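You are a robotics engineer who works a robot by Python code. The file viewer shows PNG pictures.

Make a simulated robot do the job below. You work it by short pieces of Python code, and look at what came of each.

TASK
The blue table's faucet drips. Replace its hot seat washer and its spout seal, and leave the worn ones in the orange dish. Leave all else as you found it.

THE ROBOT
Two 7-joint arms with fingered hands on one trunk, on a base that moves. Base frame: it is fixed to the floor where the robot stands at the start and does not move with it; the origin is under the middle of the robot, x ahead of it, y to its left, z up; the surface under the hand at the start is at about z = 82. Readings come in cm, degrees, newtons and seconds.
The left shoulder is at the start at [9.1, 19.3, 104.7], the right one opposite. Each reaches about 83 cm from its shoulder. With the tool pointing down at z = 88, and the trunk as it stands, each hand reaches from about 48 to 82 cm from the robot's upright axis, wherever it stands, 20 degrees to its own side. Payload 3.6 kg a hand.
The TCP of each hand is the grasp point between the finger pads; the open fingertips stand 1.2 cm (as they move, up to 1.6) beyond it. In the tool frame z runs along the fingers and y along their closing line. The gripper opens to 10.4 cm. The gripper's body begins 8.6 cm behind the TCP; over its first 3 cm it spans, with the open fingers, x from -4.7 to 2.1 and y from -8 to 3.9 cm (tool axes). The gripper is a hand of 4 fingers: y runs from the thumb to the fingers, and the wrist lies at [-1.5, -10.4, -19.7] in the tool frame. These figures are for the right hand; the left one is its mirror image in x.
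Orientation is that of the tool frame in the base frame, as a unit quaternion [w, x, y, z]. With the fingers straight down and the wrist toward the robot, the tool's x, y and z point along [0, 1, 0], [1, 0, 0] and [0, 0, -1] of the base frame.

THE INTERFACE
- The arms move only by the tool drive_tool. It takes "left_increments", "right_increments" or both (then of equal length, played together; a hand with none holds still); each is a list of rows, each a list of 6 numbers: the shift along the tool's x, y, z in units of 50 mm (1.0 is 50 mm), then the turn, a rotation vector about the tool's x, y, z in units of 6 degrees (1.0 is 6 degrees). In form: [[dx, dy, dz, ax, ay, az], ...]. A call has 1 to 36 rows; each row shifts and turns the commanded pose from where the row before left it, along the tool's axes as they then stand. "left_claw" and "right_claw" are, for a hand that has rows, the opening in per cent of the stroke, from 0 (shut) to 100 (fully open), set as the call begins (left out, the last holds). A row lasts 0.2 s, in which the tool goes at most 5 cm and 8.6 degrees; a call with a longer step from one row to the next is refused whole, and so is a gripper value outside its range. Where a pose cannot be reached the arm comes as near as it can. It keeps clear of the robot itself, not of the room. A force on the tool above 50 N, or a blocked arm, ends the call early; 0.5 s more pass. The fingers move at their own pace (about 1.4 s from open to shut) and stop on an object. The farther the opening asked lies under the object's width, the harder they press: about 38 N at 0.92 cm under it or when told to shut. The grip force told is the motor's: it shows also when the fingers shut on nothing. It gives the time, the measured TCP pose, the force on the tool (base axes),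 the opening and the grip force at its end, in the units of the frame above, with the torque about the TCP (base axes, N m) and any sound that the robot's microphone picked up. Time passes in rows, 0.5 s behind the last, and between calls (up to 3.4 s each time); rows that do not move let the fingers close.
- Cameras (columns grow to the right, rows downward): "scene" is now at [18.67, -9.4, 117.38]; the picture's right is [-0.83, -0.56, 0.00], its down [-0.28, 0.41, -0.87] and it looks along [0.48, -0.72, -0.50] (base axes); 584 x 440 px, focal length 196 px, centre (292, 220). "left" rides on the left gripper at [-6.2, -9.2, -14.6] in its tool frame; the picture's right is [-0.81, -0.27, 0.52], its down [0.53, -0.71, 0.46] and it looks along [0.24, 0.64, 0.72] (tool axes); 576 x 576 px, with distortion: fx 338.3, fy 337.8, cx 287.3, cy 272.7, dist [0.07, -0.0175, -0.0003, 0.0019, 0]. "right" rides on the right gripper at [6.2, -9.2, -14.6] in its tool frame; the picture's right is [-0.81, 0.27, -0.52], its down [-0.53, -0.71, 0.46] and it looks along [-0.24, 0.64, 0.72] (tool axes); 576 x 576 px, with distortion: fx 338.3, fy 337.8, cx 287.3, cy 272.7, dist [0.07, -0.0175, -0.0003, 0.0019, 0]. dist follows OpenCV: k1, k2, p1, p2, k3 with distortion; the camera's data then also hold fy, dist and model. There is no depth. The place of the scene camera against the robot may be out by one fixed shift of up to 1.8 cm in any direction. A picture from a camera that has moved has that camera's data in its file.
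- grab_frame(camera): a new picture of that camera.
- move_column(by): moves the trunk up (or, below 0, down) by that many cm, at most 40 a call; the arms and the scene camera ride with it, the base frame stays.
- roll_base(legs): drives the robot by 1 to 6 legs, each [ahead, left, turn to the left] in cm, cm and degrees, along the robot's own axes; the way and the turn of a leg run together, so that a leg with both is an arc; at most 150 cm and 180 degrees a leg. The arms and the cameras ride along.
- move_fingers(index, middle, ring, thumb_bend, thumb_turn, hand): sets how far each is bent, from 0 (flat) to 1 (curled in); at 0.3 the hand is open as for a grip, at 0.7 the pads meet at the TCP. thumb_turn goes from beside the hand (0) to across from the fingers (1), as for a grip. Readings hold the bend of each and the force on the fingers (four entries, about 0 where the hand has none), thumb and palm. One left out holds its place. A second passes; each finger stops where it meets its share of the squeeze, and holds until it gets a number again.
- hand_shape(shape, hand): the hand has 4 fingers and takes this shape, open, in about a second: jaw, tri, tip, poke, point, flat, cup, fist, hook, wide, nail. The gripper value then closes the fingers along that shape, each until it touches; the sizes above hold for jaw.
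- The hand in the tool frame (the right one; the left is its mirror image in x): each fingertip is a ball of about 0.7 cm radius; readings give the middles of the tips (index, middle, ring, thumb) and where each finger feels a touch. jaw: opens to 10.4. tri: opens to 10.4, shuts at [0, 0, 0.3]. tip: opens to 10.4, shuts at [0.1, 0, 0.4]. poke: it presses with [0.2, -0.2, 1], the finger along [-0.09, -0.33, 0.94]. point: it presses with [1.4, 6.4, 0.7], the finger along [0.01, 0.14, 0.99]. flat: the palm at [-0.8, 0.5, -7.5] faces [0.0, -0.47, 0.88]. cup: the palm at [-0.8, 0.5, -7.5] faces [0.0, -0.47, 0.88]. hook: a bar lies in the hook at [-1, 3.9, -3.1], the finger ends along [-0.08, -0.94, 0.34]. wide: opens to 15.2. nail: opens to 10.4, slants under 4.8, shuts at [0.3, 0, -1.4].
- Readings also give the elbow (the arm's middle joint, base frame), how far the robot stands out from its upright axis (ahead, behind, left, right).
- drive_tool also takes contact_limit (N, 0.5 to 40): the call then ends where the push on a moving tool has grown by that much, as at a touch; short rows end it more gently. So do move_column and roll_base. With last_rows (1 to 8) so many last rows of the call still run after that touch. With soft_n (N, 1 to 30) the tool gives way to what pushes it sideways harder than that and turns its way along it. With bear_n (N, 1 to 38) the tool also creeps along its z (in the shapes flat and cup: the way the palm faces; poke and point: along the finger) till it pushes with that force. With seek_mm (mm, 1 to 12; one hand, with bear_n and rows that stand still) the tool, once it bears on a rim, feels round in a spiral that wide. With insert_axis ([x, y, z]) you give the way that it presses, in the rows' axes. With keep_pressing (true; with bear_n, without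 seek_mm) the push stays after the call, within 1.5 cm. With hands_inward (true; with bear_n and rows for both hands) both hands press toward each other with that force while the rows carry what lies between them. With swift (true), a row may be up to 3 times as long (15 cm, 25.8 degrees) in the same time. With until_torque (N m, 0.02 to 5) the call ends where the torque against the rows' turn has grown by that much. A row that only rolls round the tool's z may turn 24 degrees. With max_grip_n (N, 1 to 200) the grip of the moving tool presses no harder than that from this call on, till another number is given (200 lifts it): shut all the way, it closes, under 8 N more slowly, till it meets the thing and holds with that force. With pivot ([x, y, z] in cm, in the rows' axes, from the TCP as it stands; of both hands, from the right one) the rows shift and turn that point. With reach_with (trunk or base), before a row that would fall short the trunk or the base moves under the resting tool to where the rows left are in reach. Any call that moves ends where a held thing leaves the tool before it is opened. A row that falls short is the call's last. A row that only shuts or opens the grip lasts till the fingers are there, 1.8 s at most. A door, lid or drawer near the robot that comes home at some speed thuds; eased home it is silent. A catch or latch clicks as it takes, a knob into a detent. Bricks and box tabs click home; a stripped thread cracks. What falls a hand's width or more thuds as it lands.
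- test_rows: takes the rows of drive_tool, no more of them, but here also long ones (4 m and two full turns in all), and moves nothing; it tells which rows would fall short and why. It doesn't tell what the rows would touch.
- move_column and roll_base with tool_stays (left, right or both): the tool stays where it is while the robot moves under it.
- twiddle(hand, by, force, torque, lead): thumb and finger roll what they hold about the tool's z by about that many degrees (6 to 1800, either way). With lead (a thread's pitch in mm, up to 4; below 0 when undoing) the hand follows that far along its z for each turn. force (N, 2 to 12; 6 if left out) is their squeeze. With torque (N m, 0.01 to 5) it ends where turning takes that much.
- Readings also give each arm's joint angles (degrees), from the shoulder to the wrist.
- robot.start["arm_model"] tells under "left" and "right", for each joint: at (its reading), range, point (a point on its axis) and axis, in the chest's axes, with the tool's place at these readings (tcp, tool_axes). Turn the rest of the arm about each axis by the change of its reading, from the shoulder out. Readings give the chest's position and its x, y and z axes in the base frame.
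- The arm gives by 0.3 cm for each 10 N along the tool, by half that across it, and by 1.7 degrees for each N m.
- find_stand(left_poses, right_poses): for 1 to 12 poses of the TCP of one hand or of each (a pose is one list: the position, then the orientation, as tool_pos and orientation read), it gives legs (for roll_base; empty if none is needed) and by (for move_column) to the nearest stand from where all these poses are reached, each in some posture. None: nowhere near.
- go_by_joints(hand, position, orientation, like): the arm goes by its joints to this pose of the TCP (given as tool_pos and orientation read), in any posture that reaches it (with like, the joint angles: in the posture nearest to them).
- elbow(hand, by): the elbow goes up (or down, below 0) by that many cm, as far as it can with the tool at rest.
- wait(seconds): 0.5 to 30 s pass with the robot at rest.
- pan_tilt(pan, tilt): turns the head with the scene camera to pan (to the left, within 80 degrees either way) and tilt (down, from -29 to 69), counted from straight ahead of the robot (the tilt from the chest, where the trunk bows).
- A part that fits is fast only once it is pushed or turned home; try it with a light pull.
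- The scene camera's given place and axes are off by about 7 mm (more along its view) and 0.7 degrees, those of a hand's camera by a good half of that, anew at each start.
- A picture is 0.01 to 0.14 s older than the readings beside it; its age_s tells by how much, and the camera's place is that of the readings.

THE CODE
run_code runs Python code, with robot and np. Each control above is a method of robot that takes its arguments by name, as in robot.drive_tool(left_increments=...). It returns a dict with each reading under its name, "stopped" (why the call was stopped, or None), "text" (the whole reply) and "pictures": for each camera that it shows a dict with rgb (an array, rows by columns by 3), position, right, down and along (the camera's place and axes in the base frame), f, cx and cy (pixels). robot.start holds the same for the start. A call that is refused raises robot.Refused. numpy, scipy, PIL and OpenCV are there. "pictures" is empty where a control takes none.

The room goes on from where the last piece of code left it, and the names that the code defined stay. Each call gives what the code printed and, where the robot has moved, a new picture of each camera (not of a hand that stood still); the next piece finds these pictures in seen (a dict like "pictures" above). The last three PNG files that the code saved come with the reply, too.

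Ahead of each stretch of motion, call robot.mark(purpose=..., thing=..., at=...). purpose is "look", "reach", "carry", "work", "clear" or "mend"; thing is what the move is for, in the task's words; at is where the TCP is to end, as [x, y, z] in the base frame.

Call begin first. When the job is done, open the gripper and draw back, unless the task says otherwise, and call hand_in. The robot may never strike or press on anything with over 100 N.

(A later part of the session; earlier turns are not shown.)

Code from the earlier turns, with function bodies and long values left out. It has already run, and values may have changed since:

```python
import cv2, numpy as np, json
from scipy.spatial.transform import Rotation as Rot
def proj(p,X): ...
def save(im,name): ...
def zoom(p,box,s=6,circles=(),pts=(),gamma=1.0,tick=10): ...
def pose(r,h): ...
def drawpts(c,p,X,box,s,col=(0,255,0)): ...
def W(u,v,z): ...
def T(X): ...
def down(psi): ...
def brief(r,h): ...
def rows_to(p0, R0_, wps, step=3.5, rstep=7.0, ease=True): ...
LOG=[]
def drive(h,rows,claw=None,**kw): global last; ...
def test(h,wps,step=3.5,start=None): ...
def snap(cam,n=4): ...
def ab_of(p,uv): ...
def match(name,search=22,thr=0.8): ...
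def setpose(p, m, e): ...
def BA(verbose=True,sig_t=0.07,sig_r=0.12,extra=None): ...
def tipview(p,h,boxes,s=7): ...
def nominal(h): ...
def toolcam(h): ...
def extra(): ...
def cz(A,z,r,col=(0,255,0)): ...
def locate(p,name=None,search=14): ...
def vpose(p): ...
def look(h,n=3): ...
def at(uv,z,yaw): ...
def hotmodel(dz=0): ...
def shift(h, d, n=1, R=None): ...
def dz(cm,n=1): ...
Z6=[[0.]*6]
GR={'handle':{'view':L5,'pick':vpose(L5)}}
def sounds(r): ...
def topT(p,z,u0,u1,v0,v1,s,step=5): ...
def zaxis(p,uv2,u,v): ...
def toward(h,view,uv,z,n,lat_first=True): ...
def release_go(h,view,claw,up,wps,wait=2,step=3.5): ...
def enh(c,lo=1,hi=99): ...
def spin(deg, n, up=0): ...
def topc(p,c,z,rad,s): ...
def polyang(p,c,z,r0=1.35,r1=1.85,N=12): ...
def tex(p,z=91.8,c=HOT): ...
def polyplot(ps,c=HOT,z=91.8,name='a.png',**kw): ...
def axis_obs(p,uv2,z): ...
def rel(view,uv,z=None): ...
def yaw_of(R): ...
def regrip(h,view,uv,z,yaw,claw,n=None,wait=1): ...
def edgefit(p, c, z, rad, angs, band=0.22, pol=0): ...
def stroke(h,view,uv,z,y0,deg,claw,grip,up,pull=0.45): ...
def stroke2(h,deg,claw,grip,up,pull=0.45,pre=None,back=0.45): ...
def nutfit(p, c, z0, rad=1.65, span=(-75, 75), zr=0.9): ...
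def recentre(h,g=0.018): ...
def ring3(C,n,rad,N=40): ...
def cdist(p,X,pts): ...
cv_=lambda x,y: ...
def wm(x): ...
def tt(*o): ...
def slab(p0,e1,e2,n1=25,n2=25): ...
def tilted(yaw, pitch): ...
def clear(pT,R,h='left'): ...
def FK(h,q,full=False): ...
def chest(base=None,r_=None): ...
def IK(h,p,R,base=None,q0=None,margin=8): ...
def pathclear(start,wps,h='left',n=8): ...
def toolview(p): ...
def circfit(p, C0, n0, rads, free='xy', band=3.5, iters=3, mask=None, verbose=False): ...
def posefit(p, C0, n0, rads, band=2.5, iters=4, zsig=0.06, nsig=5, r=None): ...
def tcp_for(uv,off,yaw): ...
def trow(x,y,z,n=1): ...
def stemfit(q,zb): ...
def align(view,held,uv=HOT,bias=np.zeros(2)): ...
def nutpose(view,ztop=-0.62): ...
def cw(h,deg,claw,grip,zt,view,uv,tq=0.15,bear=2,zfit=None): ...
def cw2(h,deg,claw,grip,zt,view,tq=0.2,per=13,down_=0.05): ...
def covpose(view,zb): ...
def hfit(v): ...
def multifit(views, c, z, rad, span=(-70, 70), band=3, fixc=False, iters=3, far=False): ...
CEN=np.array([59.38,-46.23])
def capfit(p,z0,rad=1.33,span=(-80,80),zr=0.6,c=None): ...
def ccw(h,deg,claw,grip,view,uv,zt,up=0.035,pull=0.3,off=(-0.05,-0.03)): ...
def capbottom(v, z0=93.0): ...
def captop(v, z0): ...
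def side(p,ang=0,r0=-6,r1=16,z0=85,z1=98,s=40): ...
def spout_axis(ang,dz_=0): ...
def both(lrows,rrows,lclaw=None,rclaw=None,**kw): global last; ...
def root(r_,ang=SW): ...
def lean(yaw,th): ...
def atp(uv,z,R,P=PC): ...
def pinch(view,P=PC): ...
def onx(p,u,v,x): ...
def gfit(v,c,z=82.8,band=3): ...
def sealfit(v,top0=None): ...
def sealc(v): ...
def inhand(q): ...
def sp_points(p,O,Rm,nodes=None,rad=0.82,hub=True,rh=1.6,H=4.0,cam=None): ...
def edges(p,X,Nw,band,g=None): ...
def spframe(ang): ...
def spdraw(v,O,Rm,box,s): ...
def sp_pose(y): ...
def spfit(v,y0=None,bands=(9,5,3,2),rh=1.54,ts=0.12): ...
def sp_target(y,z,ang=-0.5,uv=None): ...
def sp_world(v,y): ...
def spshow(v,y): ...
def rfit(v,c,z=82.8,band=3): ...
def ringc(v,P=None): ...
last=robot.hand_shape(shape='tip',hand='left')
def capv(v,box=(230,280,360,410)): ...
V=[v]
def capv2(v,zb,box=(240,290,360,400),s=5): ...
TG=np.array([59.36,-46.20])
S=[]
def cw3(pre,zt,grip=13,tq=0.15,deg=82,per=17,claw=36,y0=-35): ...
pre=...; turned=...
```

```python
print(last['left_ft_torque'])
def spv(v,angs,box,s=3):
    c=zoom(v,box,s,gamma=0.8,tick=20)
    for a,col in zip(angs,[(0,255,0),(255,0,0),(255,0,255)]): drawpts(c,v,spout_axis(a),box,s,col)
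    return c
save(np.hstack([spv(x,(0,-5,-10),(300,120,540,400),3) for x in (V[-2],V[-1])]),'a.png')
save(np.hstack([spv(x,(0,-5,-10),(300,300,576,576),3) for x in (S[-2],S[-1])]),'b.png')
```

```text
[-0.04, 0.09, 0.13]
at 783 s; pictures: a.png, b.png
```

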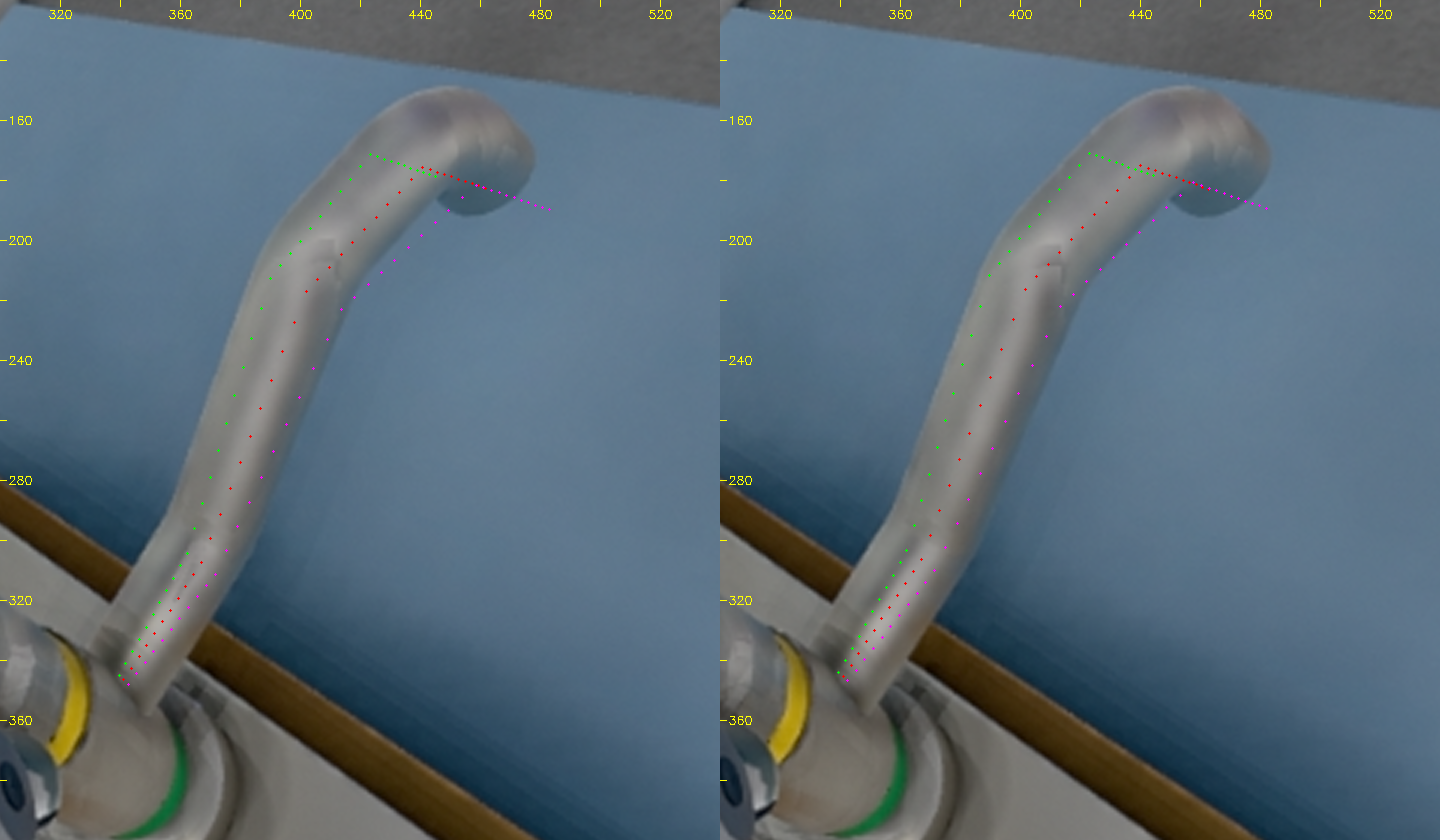

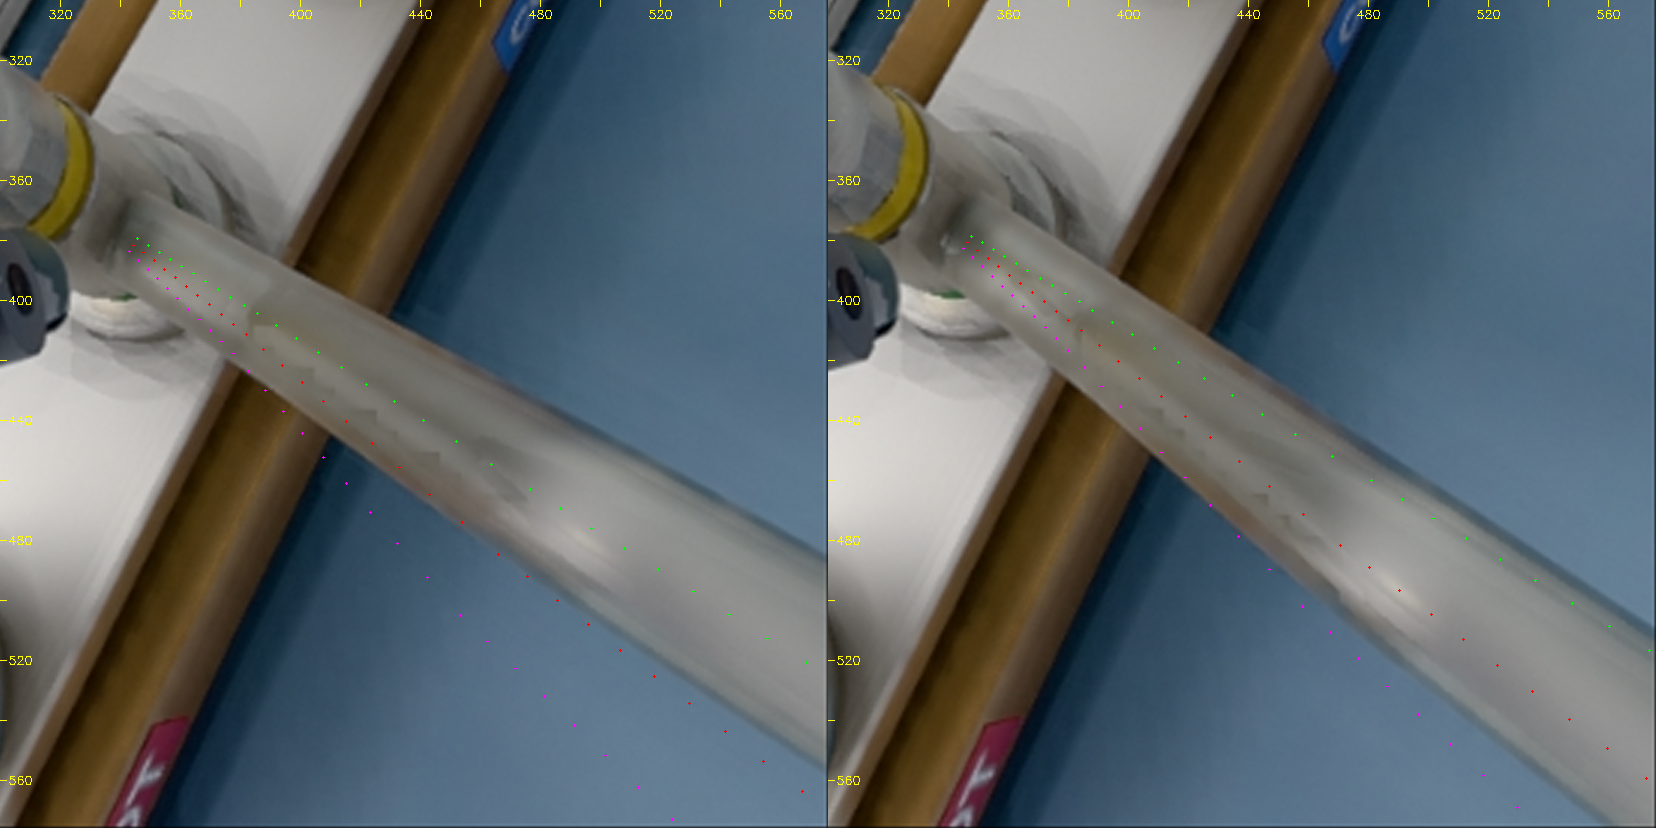

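```python
v0,v,e=cw3(pre,94.35,grip=24,tq=0.22,per=9); V.append(v); S.append(v0); turned+=yaw_of(vpose(v0)[1])-yaw_of(vpose(v)[1])
pre=np.clip(e*0.6,-0.25,0.25)+[0,0,0.02]
print('  >>',round(turned),e.round(2), last.get('left_touch'), capfit(v0,94.8,rad=1.3),capfit(v,94.8,rad=1.3), capbottom(v), last['left_ft_torque'])
save(np.hstack([capv2(x,93.0) for x in (GR['cap']['view'],S[-1],V[-1])]),'a.png')
```

```text
left t 785.4 T [ 59.34 -46.41  94.44] yaw -35.2 tilt [ 0.1 -0.4] F(tool) [0.5 0.5 0.1] tq [-0.02  0.01 -0.02] gap 3.85 grip 0.0 ff [0.0, 0.1, 0.2, 0.0, 0.0, 0.1] stopped None
Lv230 n 42 med 0.05 e [ 0.03  0.14  0.03 -0.06 -0.04 -0.02] vis T [ 59.33 -46.32  94.36] yaw -35.1 tilt [ 0.1 -0.3]
left t 788.6 T [ 58.84 -46.61  94.33] yaw -81.5 tilt [-0.  -0.5] F(tool) [-10.3  -2.2  -0.7] tq [-0.02 -0.03 -0.11] gap 2.07 grip 23.6 ff [19.2, 0.1, 0.1, 0.0, 23.1, 0.1] stopped stopped in row 8 (left hand): the torque grew by the amount asked; the commanded pose is now the measured one
Lv231 n 15 med 0.15 e [-0.04  0.06  0.01 -0.11 -0.02  0.  ] vis T [ 58.76 -46.44  94.34] yaw -81.5 tilt [ 0.  -0.5]
  >> 1543 [ 0.03  0.12 -0.01] [[0.14, 1.16, 0.28], None, None, [0.05, -1.46, 0.2]] (8.04, 94.78, 22) (5.94, 94.76, 2) (np.float64(92.06), np.float64(92.92)) [-0.02, 0.03, 0.11]
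at 789 s; pictures: scene, left, a.png
```

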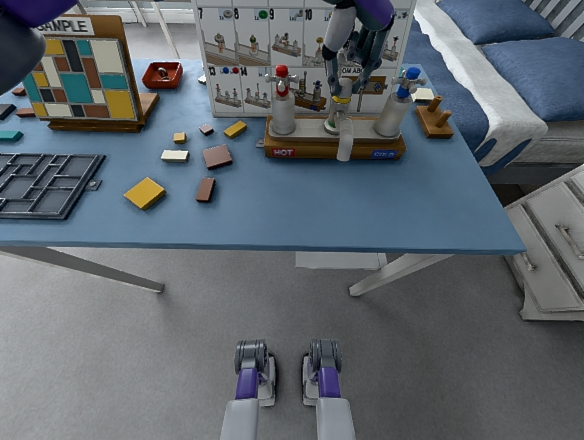

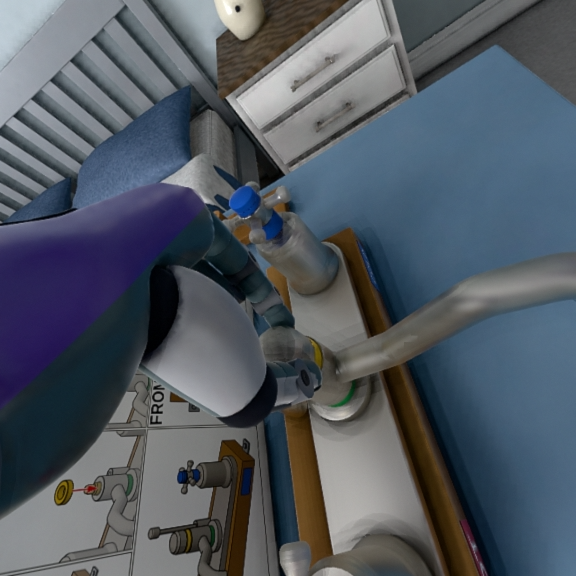

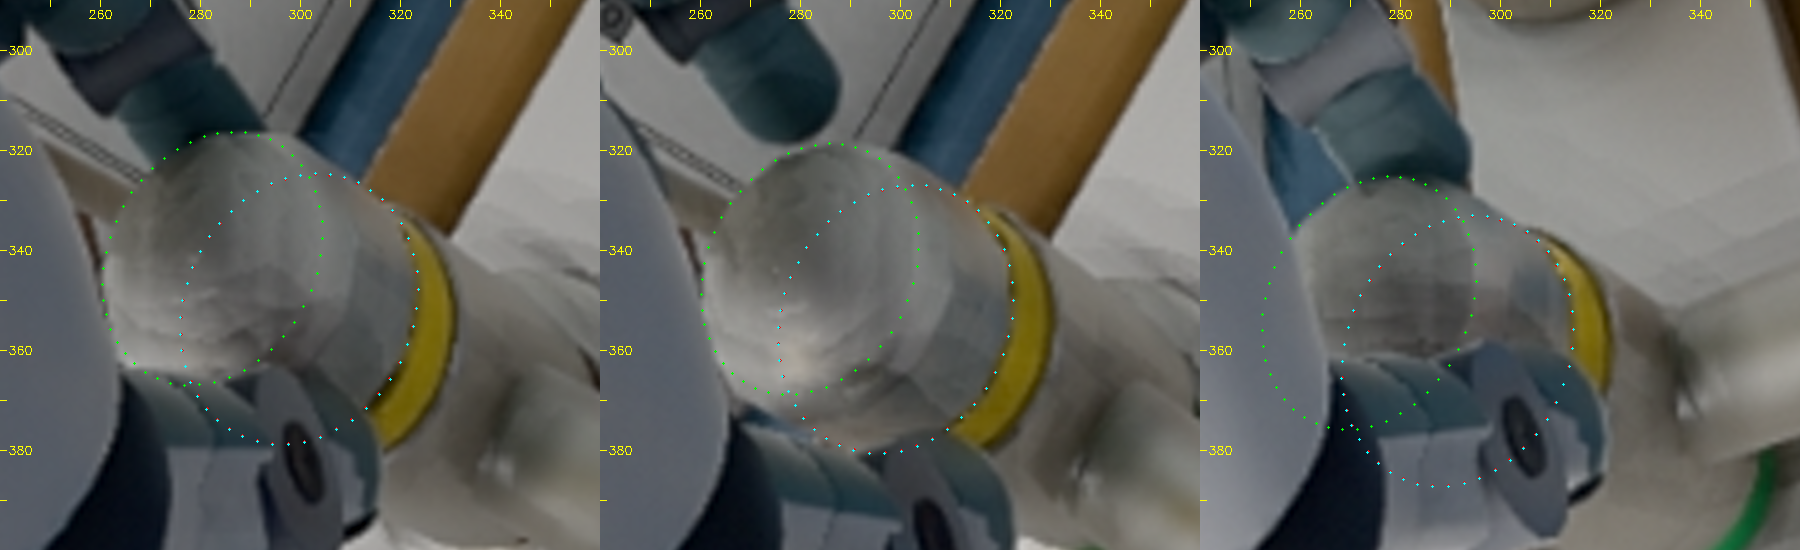

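```python
for r in LOG[-6:]:
    print(r['clock'], np.round(r['left_joint angles'],1), r['left_contact_force'], r['left_ft_torque'], r.get('left_fingertips'))
print(last['text'][:1500])
```

```text
774.4 [134.6  16.  -85.8  93.4  73.1 -69.4  46.5] [0.0, 0.6, 0.2] [0.0, -0.04, 0.0] [[-0.01, 2.58, 0.39], [0.85, -0.39, -4.75], [2.49, -0.65, -5.54], [0.0, -2.63, 0.31]]
777.0 [126.    0.8 -69.2  47.8 111.5 -92.  -66.3] [2.8, -0.1, 0.3] [-0.01, 0.03, 0.03] [[-0.3, 1.81, 0.4], [0.85, -0.35, -5.86], [2.52, -0.4, -6.64], [-0.07, -2.01, 0.27]]
779.7 [135.9  16.5 -87.9  93.3  74.7 -67.1  46.4] [-0.2, -0.5, 0.5] [0.03, 0.0, -0.04] [[0.04, 2.62, 0.39], [0.92, -0.41, -4.74], [2.54, -0.68, -5.48], [-0.04, -2.69, 0.33]]
782.6 [126.2   0.6 -69.7  47.1 112.2 -92.1 -66.8] [2.5, -2.0, -0.3] [-0.04, 0.09, 0.13] [[0.01, 1.88, 0.46], [0.81, -0.28, -5.83], [2.5, -0.54, -6.56], [-0.16, -1.97, 0.22]]
785.4 [137.7  16.2 -89.5  93.2  76.  -66.   46.9] [0.7, 0.0, -0.1] [-0.01, -0.02, 0.02] [[-0.02, 2.55, 0.39], [0.88, -0.4, -4.74], [2.48, -0.71, -5.55], [-0.1, -2.69, 0.34]]
788.6 [128.6  14.8 -78.1  76.9 103.1 -67.8 -20.5] [-10.3, 2.4, 0.7] [-0.02, 0.03, 0.11] [[0.0, 1.48, 0.31], [0.82, -0.14, -5.9], [2.48, -0.45, -6.62], [-0.25, -1.87, 0.18]]
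clock: 788.6
left_tool_pos: [50.53, -55.51, 94.33]
left_orientation: [0.004, 1.0, -0.007, -0.001]
left_contact_force: [-10.3, 2.4, 0.7]
left_ft_torque: [-0.02, 0.03, 0.11]
left_finger_gap: 2.07
left_grip_force: 23.6
left_shape: tip
left_bend: [0.64, 1.0, 1.0, 0.6, 1.0]
left_finger forces: [19.2, 0.1, 0.1, 0.0, 23.1, 0.1]
left_fingertips: [[0.0, 1.48, 0.31], [0.82, -0.14, -5.9], [2.48, -0.45, -6.62], [-0.25, -1.87, 0.18]]
left_touch: [[0.14, 1.16, 0.28], -, -, [0.05, -1.46, 0.2]]
left_joint angles: [128.6, 14.8, -78.1, 76.9, 103.1, -67.8, -20.5]
left_elbow: [40.71, -18.96, 107.13]
right_tool_pos: [25.31, -81.11, 103.94]
right_orientation: [0.002, 0.53, 0.848, -0.001]
right_contact_force: [0.7, 0.0, -0.4]
right_ft_torque: [0.0, 0.0, -0.02]
right_finger_gap: 3.18
right_grip_force: 0.1
right_shape: tri
right_bend: [0.57, 0.57, 0.95, 0.58, 1.0]
right_finger forces: [0.1, 0.0, 0.1, 0.0, 0.1, 0.1]
right_fingertips: [[0.91, 2.22, 0.45], [-0.91, 2.41, 0.36], [-2.5, -0.68, -5.48], [0.01, -2.4, 0.29]]
right_joint angles: [-16.3, 79.1, 96.8, 114.8, 114.0, -96.9, -11.5]
right_elbow: [-3.88, -88.34, 103.35]
left joints allow a turn about the tool's z of: [50.0, -150.0]
trunk travel left (down, up): [-27.8, 25.8]
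robot x, y, heading: [-2.55, -37.19, -9.0]
stands out: [60.6, 28.9, 31.5, 58.2]
chest position: [4.59, -38.41, 106.17]
chest axes: [[0.8069, -0.1257, -0.5772], [0.154, 0.9881, 0.0], [0.5703, -0.0889, 0.8166]]
head pan, tilt: [0.0, 62.0]
stopped in row 8 (left hand): the torque grew
at 789 s; pictures: none, as the robot has not moved
```

```python
p,R=vpose(v)
rows=Z6*2+rows_to(p,R,[(W(*TG,94.38),down(-75)),(W(*TG,94.38),down(-35))],rstep=14,ease=False)
drive('left',rows,claw=38)
v0=look('left',4); L162=v0
print(capfit(v0,94.8,rad=1.3), capfit(S[-1],94.8,rad=1.3), capfit(S[-2],94.8,rad=1.3))
save(np.hstack([zoom(x,(250,305,340,395),7,gamma=0.9) for x in (S[-2],S[-1],v0)]),'a.png')
```

```text
Traceback (most recent call last):
  File "code238", line 3, in <module>
    drive('left',rows,claw=38)
    ~~~~~^^^^^^^^^^^^^^^^^^^^^
  File "code9", line 36, in drive
    last=robot.drive_tool(**a,**kw); LOG.append({k:v for k,v in last.items() if k!='pictures'}); brief(last,h); return last
Refused: row 3 steps farther than a row can; nothing moved
at 789 s; pictures: scene
```

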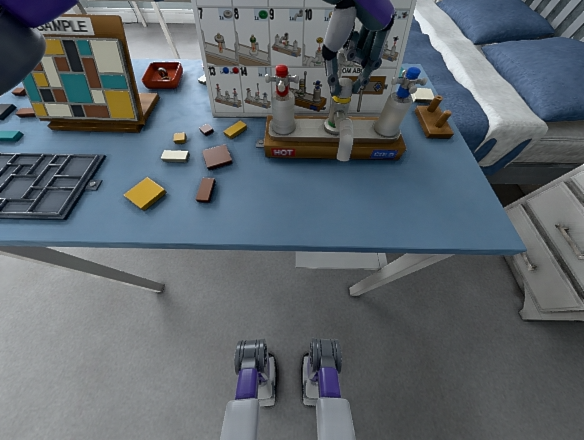

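```python
p,R=vpose(v); y=yaw_of(R)
drive('left',Z6*2+shift('left',[0.55,0.22,0.04],1,R)+spin(-35-y,3),claw=38)
v0=look('left',4); L162=v0
print(capfit(v0,94.8,rad=1.3), capfit(S[-1],94.8,rad=1.3), capfit(S[-2],94.8,rad=1.3))
save(np.hstack([zoom(x,(250,305,340,395),7,gamma=0.9) for x in (S[-2],S[-1],v0)]),'a.png')
```

```text
left t 791.5 T [ 59.75 -46.27  94.48] yaw -34.8 tilt [ 0.4 -0.8] F(tool) [-2.7  0.4 -2. ] tq [-0.01  0.08  0.11] gap 3.98 grip 0.1 ff [0.0, 2.9, 0.0, 0.1, 0.1, 0.0] stopped None
Lv232 n 42 med 0.06 e [ 0.06  0.07  0.12 -0.06 -0.02 -0.02] vis T [ 59.76 -46.18  94.5 ] yaw -34.7 tilt [ 0.2 -0.7]
(10.12, 94.72, 4) (8.04, 94.78, 22) (7.9, 94.8, 2)
at 792 s; pictures: scene, left, a.png
```

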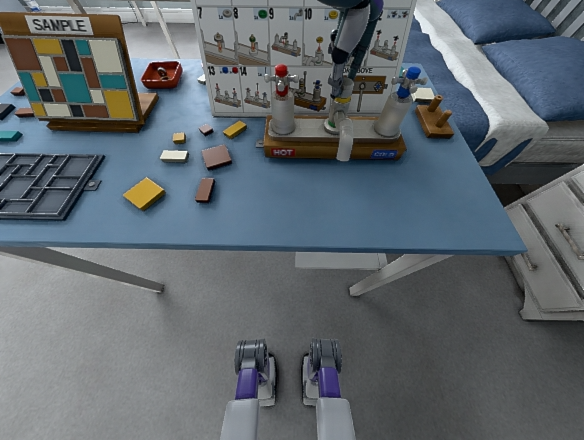

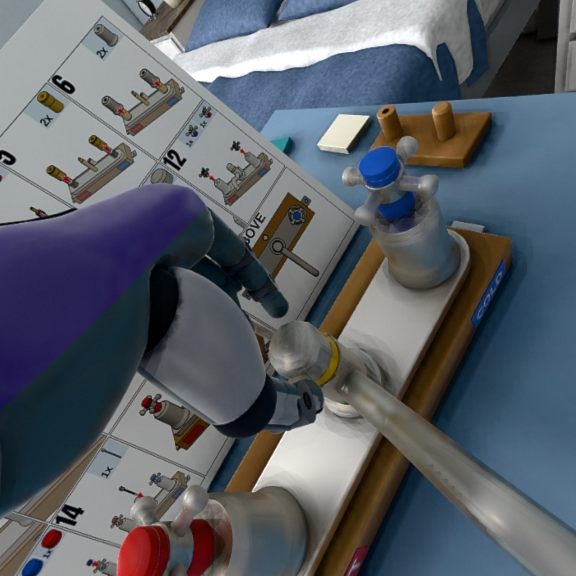

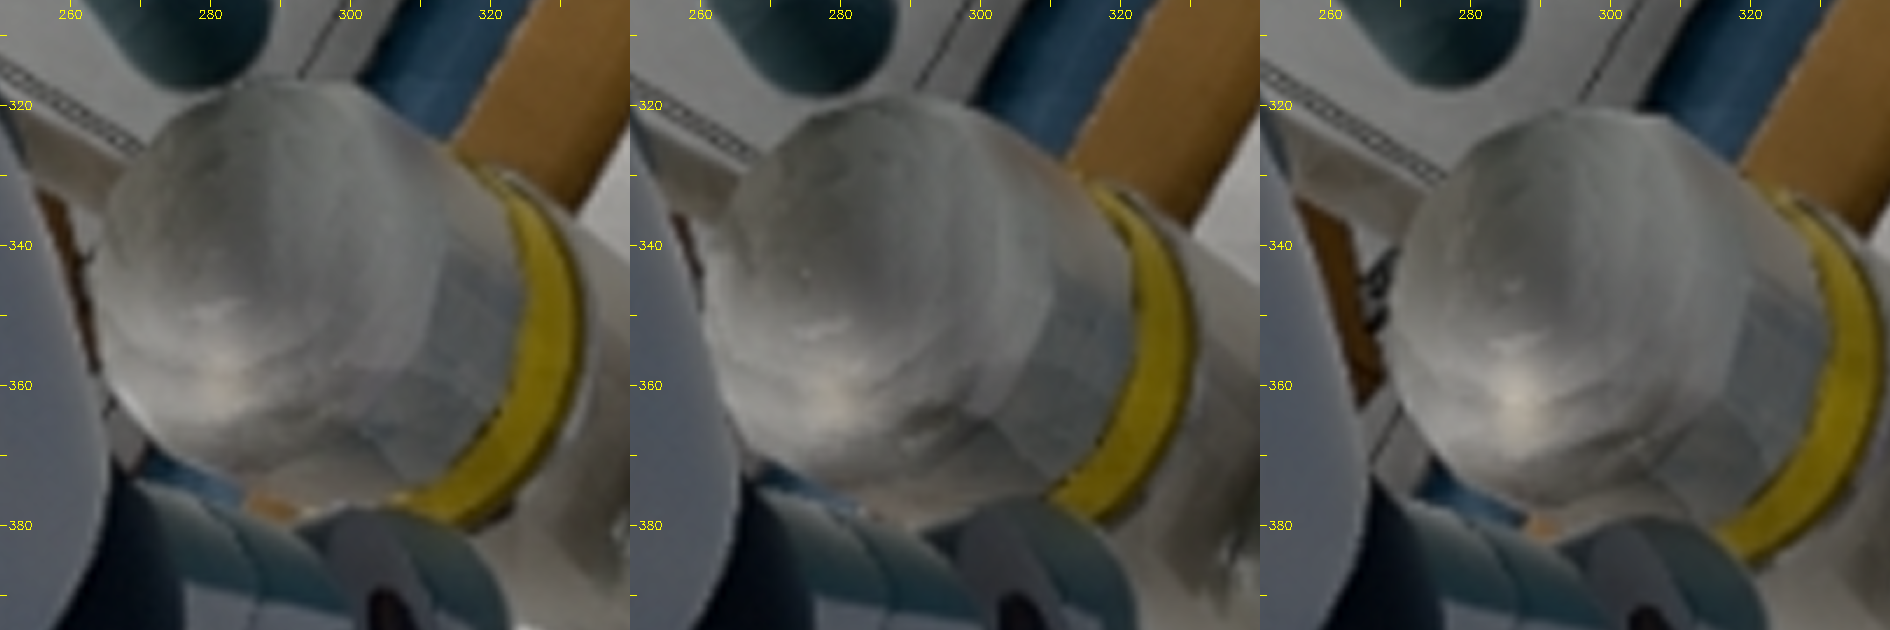

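```python
drive('left',shift('left',[-0.36,-0.02,-0.08],1,vpose(v0)[1])+spin(-4,1),claw=38)
v0=look('left',4); L163=v0
print(capfit(v0,94.8,rad=1.3), rel(v0,CEN,94.0))
```

```text
left t 792.9 T [ 59.33 -46.01  94.38] yaw -38.6 tilt [ 0.3 -0.6] F(tool) [ 0.9 -0.3 -0.7] tq [-0.03  0.03 -0.02] gap 3.97 grip 0.1 ff [0.0, 0.0, 0.8, 0.0, 0.0, 0.0] stopped None
Lv233 n 42 med 0.08 e [ 0.15 -0.    0.1   0.05  0.03 -0.02] vis T [ 59.32 -46.04  94.29] yaw -38.6 tilt [ 0.4 -0.6]
(6.72, 94.7, 2) [-0.11  0.16  0.3 ]
at 793 s; pictures: scene, left
```

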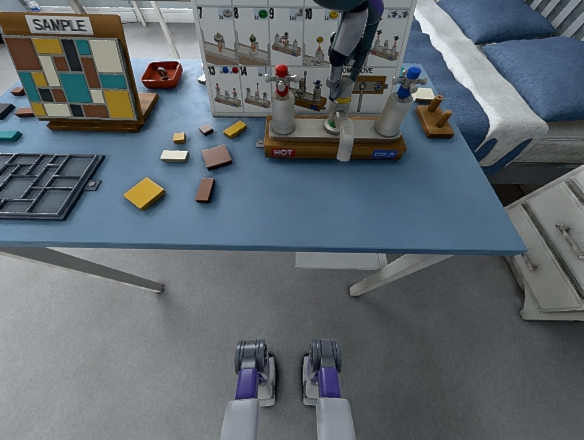

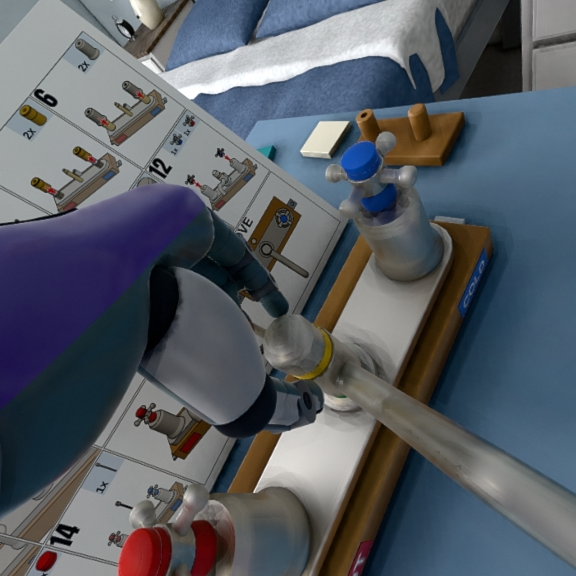

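```python
drive('left',shift('left',[0.03,-0.10,0.05],1,vpose(v0)[1])+Z6*3+spin(-30,9),claw=0,max_grip_n=26,until_torque=0.26); sounds(last)
v=look('left',4); L164=v
print(last['left_ft_torque'],last['left_contact_force'],last.get('left_touch'),capfit(v,94.8,rad=1.3))
save(np.hstack([zoom(x,(250,305,340,395),7,gamma=0.9) for x in (v0,v)]),'a.png')
```

```text
left t 796.2 T [ 59.65 -46.32  94.32] yaw -61.1 tilt [ 0.4 -0.7] F(tool) [-0.4 -0.6 -1.1] tq [-0.01  0.05 -0.25] gap 2.13 grip 25.9 ff [26.4, 0.0, 0.2, 0.1, 27.2, 0.0] stopped stopped in row 12 (left hand): the torque grew by the amount asked; the commanded pose is now the measured one
Lv234 n 13 med 0.18 e [-0.05  0.06 -0.01 -0.04 -0.04 -0.04] vis T [ 59.55 -46.13  94.3 ] yaw -61.1 tilt [ 0.3 -0.5]
[0.01, -0.05, 0.25] [-0.6, 0.4, 1.1] [[-0.09, 1.41, 0.42], None, None, [-0.33, -1.53, 0.32]] (8.59, 95.38, 22)
at 796 s; pictures: scene, left, a.png
```

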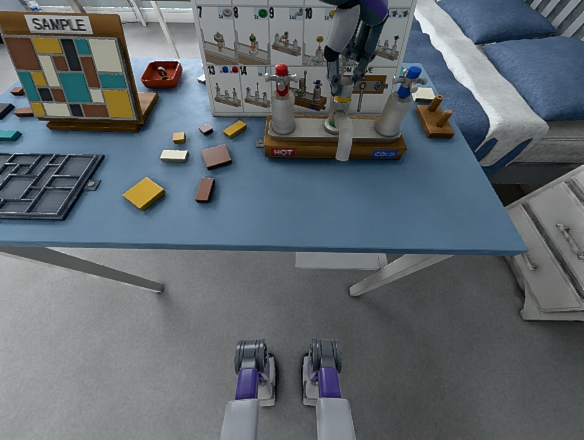

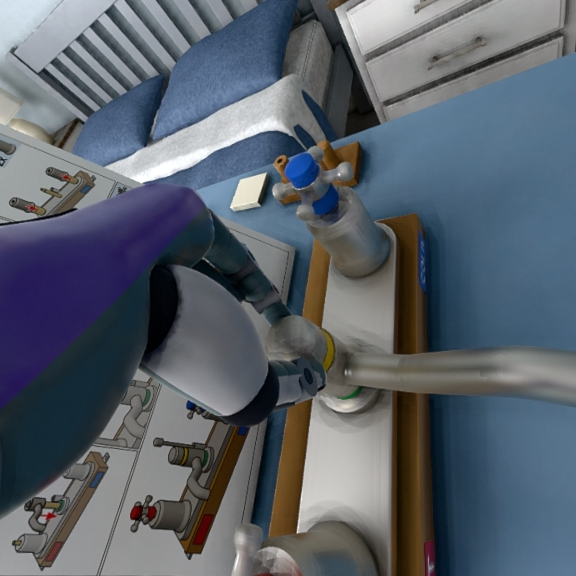

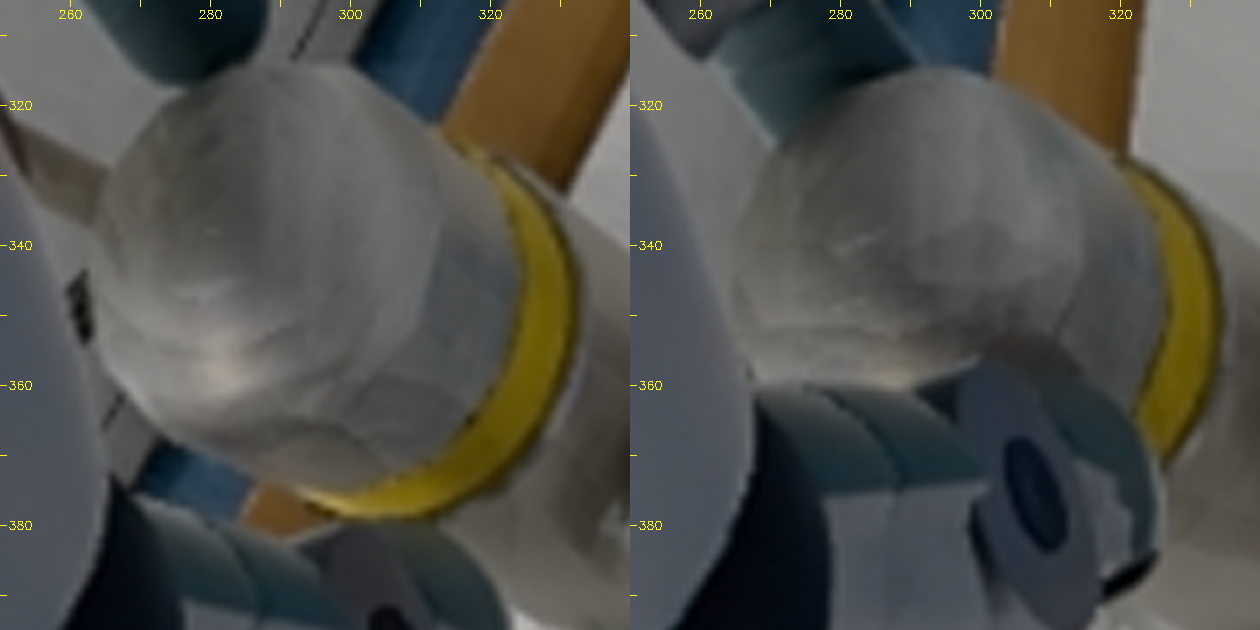

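```python
t0=GR['cap']['view']['read']['clock']; print(t0)
for r in LOG:
    if 'clock' in r and t0-14<r['clock']<t0+22:
        R_=Rot.from_quat(np.roll(r['left_orientation'],-1)).as_matrix()
        print(r['clock'], T(np.array(r['left_tool_pos'])).round(2), round(yaw_of(R_),1), r['left_ft_torque'], r['left_contact_force'], r['left_finger_gap'], r['left_grip_force'], (r['stopped'] or '')[:50])
names=[k for k,x in globals().items() if isinstance(x,dict) and x.get('cam')=='left' and 'read' in x and t0-30<x['read']['clock']<t0+12]
for k in names:
    x=globals()[k]; print(k,x['read']['clock'],T(vpose(x)[0]).round(2),round(yaw_of(vpose(x)[1]),1),capfit(x,94.8,rad=1.3))
```

```text
432.7
418.8 [ 59.82 -36.29  96.14] -46.0 [0.01, 0.03, -0.03] [-0.2, -0.4, -0.5] 1.24 16.0 
420.6 [ 59.87 -36.09  95.02] -46.0 [-0.07, 0.01, 0.0] [0.8, -0.9, 0.8] 1.02 24.3 stopped in row 5 (left hand): the force on the too
421.3 [ 59.82 -36.09  95.01] -45.9 [-0.02, 0.03, 0.01] [-0.1, 0.6, 8.9] 1.01 25.4 
422.7 [ 59.9  -36.07  95.16] -46.0 [-0.06, -0.02, 0.01] [0.0, -1.1, 1.1] 1.01 25.0 
424.7 [ 59.92 -35.95  95.  ] -45.9 [-0.07, -0.04, 0.02] [-1.0, -0.1, -2.2] 1.02 24.6 stopped in row 7 (left hand): the force on the too
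428.4 [ 59.27 -46.19  96.84] -75.4 [-0.03, 0.02, -0.03] [0.6, 0.2, 0.2] 4.31 0.0 
429.9 [ 59.49 -46.28  94.47] -75.3 [-0.03, -0.01, 0.0] [0.3, -0.2, -0.3] 4.31 0.1 
430.9 [ 59.5  -46.37  94.24] -75.3 [0.03, 0.0, 0.02] [-0.4, -0.1, -0.2] 2.21 22.0 
432.7 [ 59.51 -46.34  94.19] -35.1 [0.04, -0.01, -0.03] [-1.0, 1.5, 1.4] 2.06 22.2 
434.6 [ 59.47 -46.45  94.13] -73.2 [0.0, 0.02, 0.0] [0.2, -0.1, 0.0] 3.38 0.1 
443.0 [ 59.33 -46.38  94.35] -115.3 [0.03, 0.04, 0.02] [1.1, -0.2, 0.0] 3.65 0.1 
445.3 [ 59.5  -46.26  94.3 ] -33.1 [-0.03, 0.01, -0.05] [-2.5, 0.3, -4.5] 2.34 12.3 
448.8 [ 59.32 -46.19  94.48] -115.1 [-0.01, -0.01, -0.01] [0.4, 0.3, 0.1] 3.71 0.0 
451.2 [ 59.34 -46.33  94.41] -33.1 [0.01, 0.02, -0.02] [-0.8, 0.8, -5.8] 2.39 11.4 
454.5 [ 59.35 -46.27  94.48] -115.1 [-0.05, -0.01, -0.02] [0.3, 0.0, -0.4] 3.82 0.0 
L94 403.6 [ 59.57 -35.99  91.1 ] -46.1 (12.78, 94.74, 28)
L95 408.6 [ 41.58 -22.42  87.25] -46.0 (7.58, 94.62, 24)
L96 409.8 [ 41.   -22.89  84.03] -45.9 (0.0, 95.38, 28)
L97 411.1 [ 41.3  -22.69  83.99] -46.0 (0.0, 95.38, 28)
L98 413.6 [ 59.5  -36.15  97.35] -46.1 (15.09, 94.72, 28)
L99 414.3 [ 59.7  -35.9   96.67] -46.1 (15.03, 94.72, 0)
L100 414.3 [ 59.7  -35.9   96.67] -46.1 (14.47, 94.72, 0)
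L101 415.8 [ 59.45 -36.05  96.39] -46.1 (14.42, 94.74, 28)
L102 417.3 [ 59.66 -35.94  96.39] -46.1 (14.5, 94.74, 28)
L103 418.8 [ 59.85 -36.13  96.11] -46.1 (14.1, 94.74, 0)
L104 420.6 [ 59.84 -36.06  95.02] -46.0 (14.61, 94.74, 28)
L105 422.7 [ 59.83 -36.09  95.01] -46.0 (14.46, 94.74, 0)
L106 424.7 [ 59.92 -36.06  95.03] -46.0 (14.65, 94.74, 0)
L107 428.4 [ 59.35 -46.24  96.84] -75.2 (10.97, 94.84, 28)
L108 429.9 [ 59.44 -46.21  94.36] -75.1 (10.64, 94.76, 28)
L109 432.7 [ 59.43 -46.22  94.17] -35.0 (10.88, 95.12, 10)
L110 441.1 [ 59.36 -46.32  94.15] -33.2 (7.48, 94.84, 8)
at 796 s; pictures: none, as the robot has not moved
```

```python
p,R=vpose(v)
robot.mark(purpose='clear',thing='spout cap',at=[float(x) for x in W(48.5,-36,99.5)])
wps=[(p+[0,0,1.5],R),(p+[0,0,4.6],R),(W(55,-42.5,100),down(-52)),(W(48.5,-36,99.5),down(-42))]
test('left',wps,start=vpose(v))
drive('left',Z6*2+rows_to(p,R,wps,step=2.8),claw=39); sounds(last)
v=look('left',5); L165=v
q=proj(v,W(*CEN,91.5))
print(capfit(v,94.8,rad=1.3))
save(zoom(v,(q[0]-60,q[1]-60,q[0]+60,q[1]+60),8,circles=[(W(*CEN,94.74),1.3),(W(*CEN,93.0),1.47,(255,0,0)),(W(*CEN,92.2),1.47,(0,255,255))],gamma=0.8),'a.png')
save(spv(v,(0,-5,-10),(220,120,500,330),4),'b.png')
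```

```text
every row is in reach
left fingertips at the last pose, as now bent (base frame): [[43.2, -44.8, 99.1], [42.7, -42.8, 105.4], [43.9, -41.6, 106.1], [40.6, -42.2, 99.2]]
left t 799.7 T [ 48.58 -35.97  99.5 ] yaw -42.4 tilt [0.1 0.1] F(tool) [-0.7 -0.1 -0.2] tq [ 0.    0.04 -0.01] gap 4.05 grip 0.1 ff [0.1, 0.0, 0.0, 0.0, 0.0, 0.0] stopped None
Lv235 n 55 med 0.06 e [-0.03  0.02  0.1   0.05  0.05  0.03] vis T [ 48.55 -35.94  99.52] yaw -42.4 tilt [0.1 0.2]
(9.04, 94.74, 22)
at 800 s; pictures: scene, left, a.png, b.png
```

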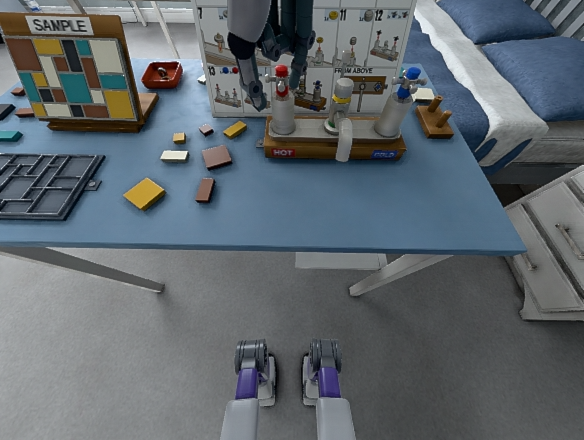

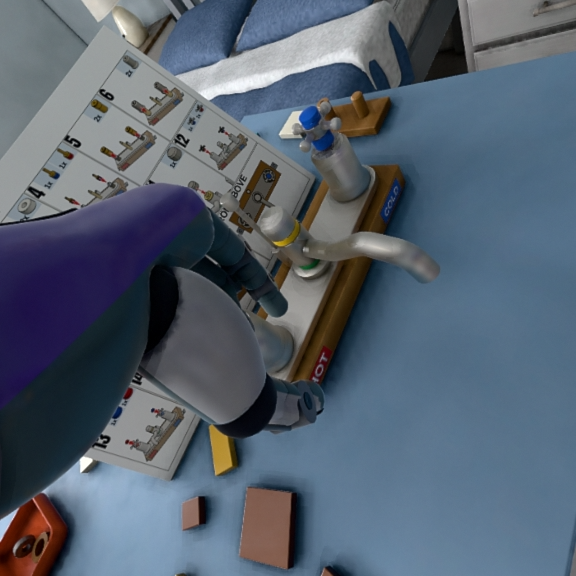

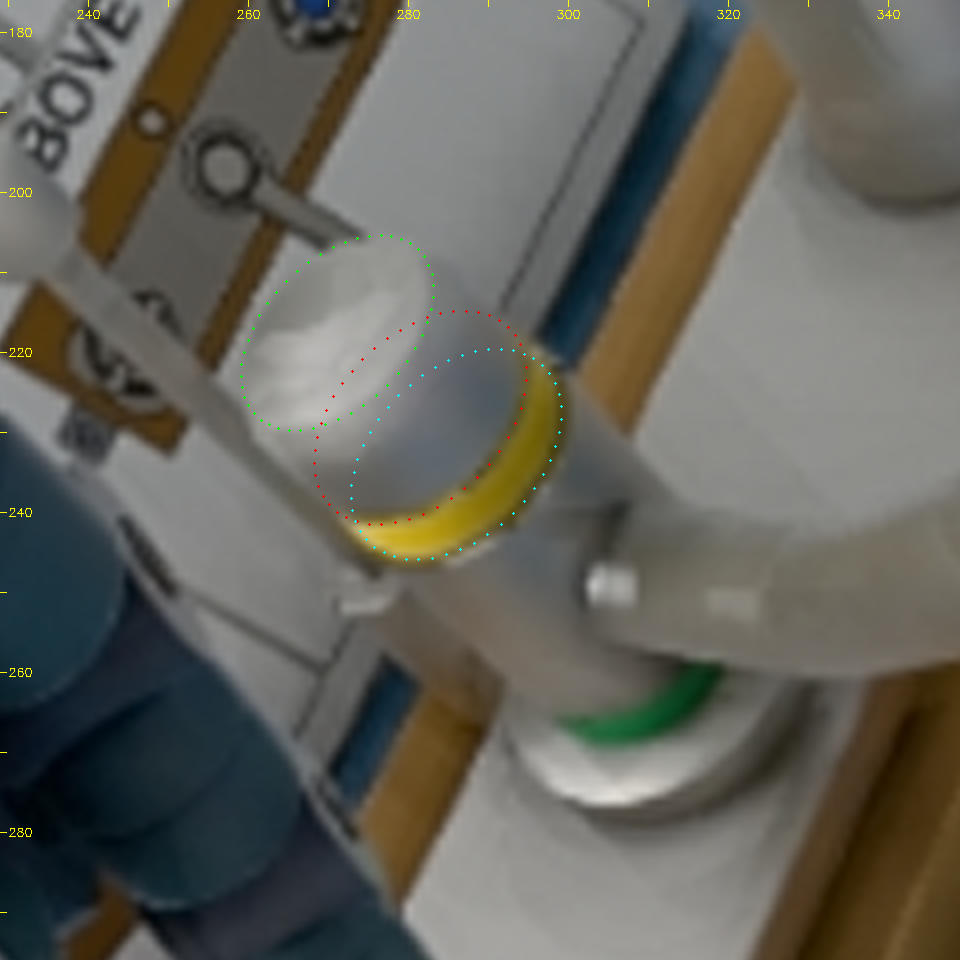

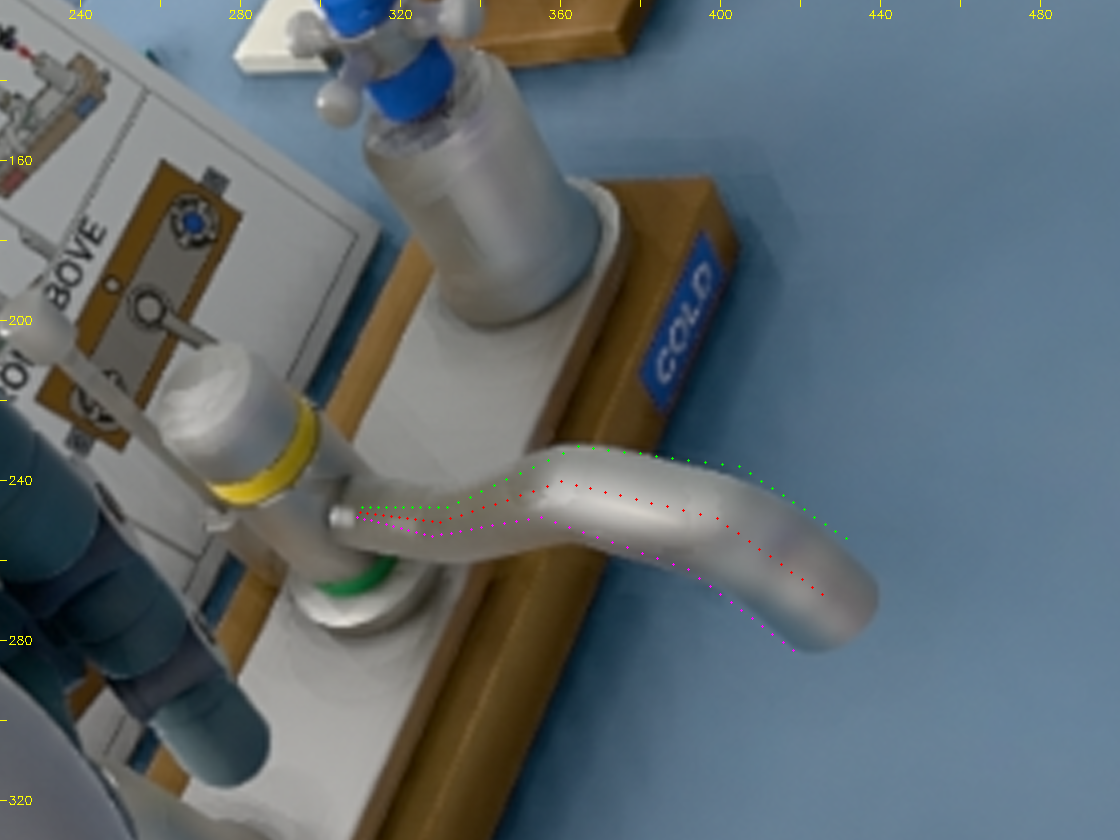

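```python
p,R=pose(last,'left')
wps=[(W(40,-24,104),down(-35))]
lr=rows_to(p,R,wps,step=3.0)
print(robot.test_rows(left_increments=lr)['text'])
robot.mark(purpose='clear',thing='faucet',at=[float(x) for x in W(40,-24,104)])
last=robot.drive_tool(left_increments=lr,right_increments=Z6*len(lr),left_claw=100,right_claw=100); brief(last,'left'); brief(last,'right')
v=look('left',5); L166=v
sc=snap('scene',5); rr=snap('right',5)
save(zoom(sc,(120,40,470,210),5,gamma=0.85,tick=20),'a.png')
save(zoom(v,(0,80,500,576),3,gamma=0.85,tick=20),'b.png')
```

```text
every row is in reach
left fingertips at the last pose, as now bent (base frame): [[37.6, -32.2, 103.7], [35.9, -29.4, 108.8], [36.9, -28.0, 109.6], [33.6, -28.3, 103.8]]
left t 801.6 T [ 39.96 -24.15 104.14] yaw -34.9 tilt [0.4 0.2] F(tool) [ 0.1  0.1 -0.4] tq [ 0.01 -0.01 -0.05] gap 9.81 grip 0.2 ff [0.1, 0.0, 0.1, 0.0, 0.0, 0.1] stopped None
right t 801.6 T [ 38.34 -76.04 103.83] yaw 35.3 tilt [ 0.1 -0.1] F(tool) [-0.9 -0.2  0.3] tq [-0.03 -0.04  0.  ] gap 9.52 grip 0.1 ff [0.0, 0.0, 0.0, 0.0, 0.0, 0.0] stopped None
Lv236 n 103 med 0.06 e [-0.04  0.07  0.05 -0.05 -0.01 -0.04] vis T [ 39.99 -24.14 104.07] yaw -34.9 tilt [0.1 0.3]
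at 804 s; pictures: scene, right, left, a.png, b.png
```

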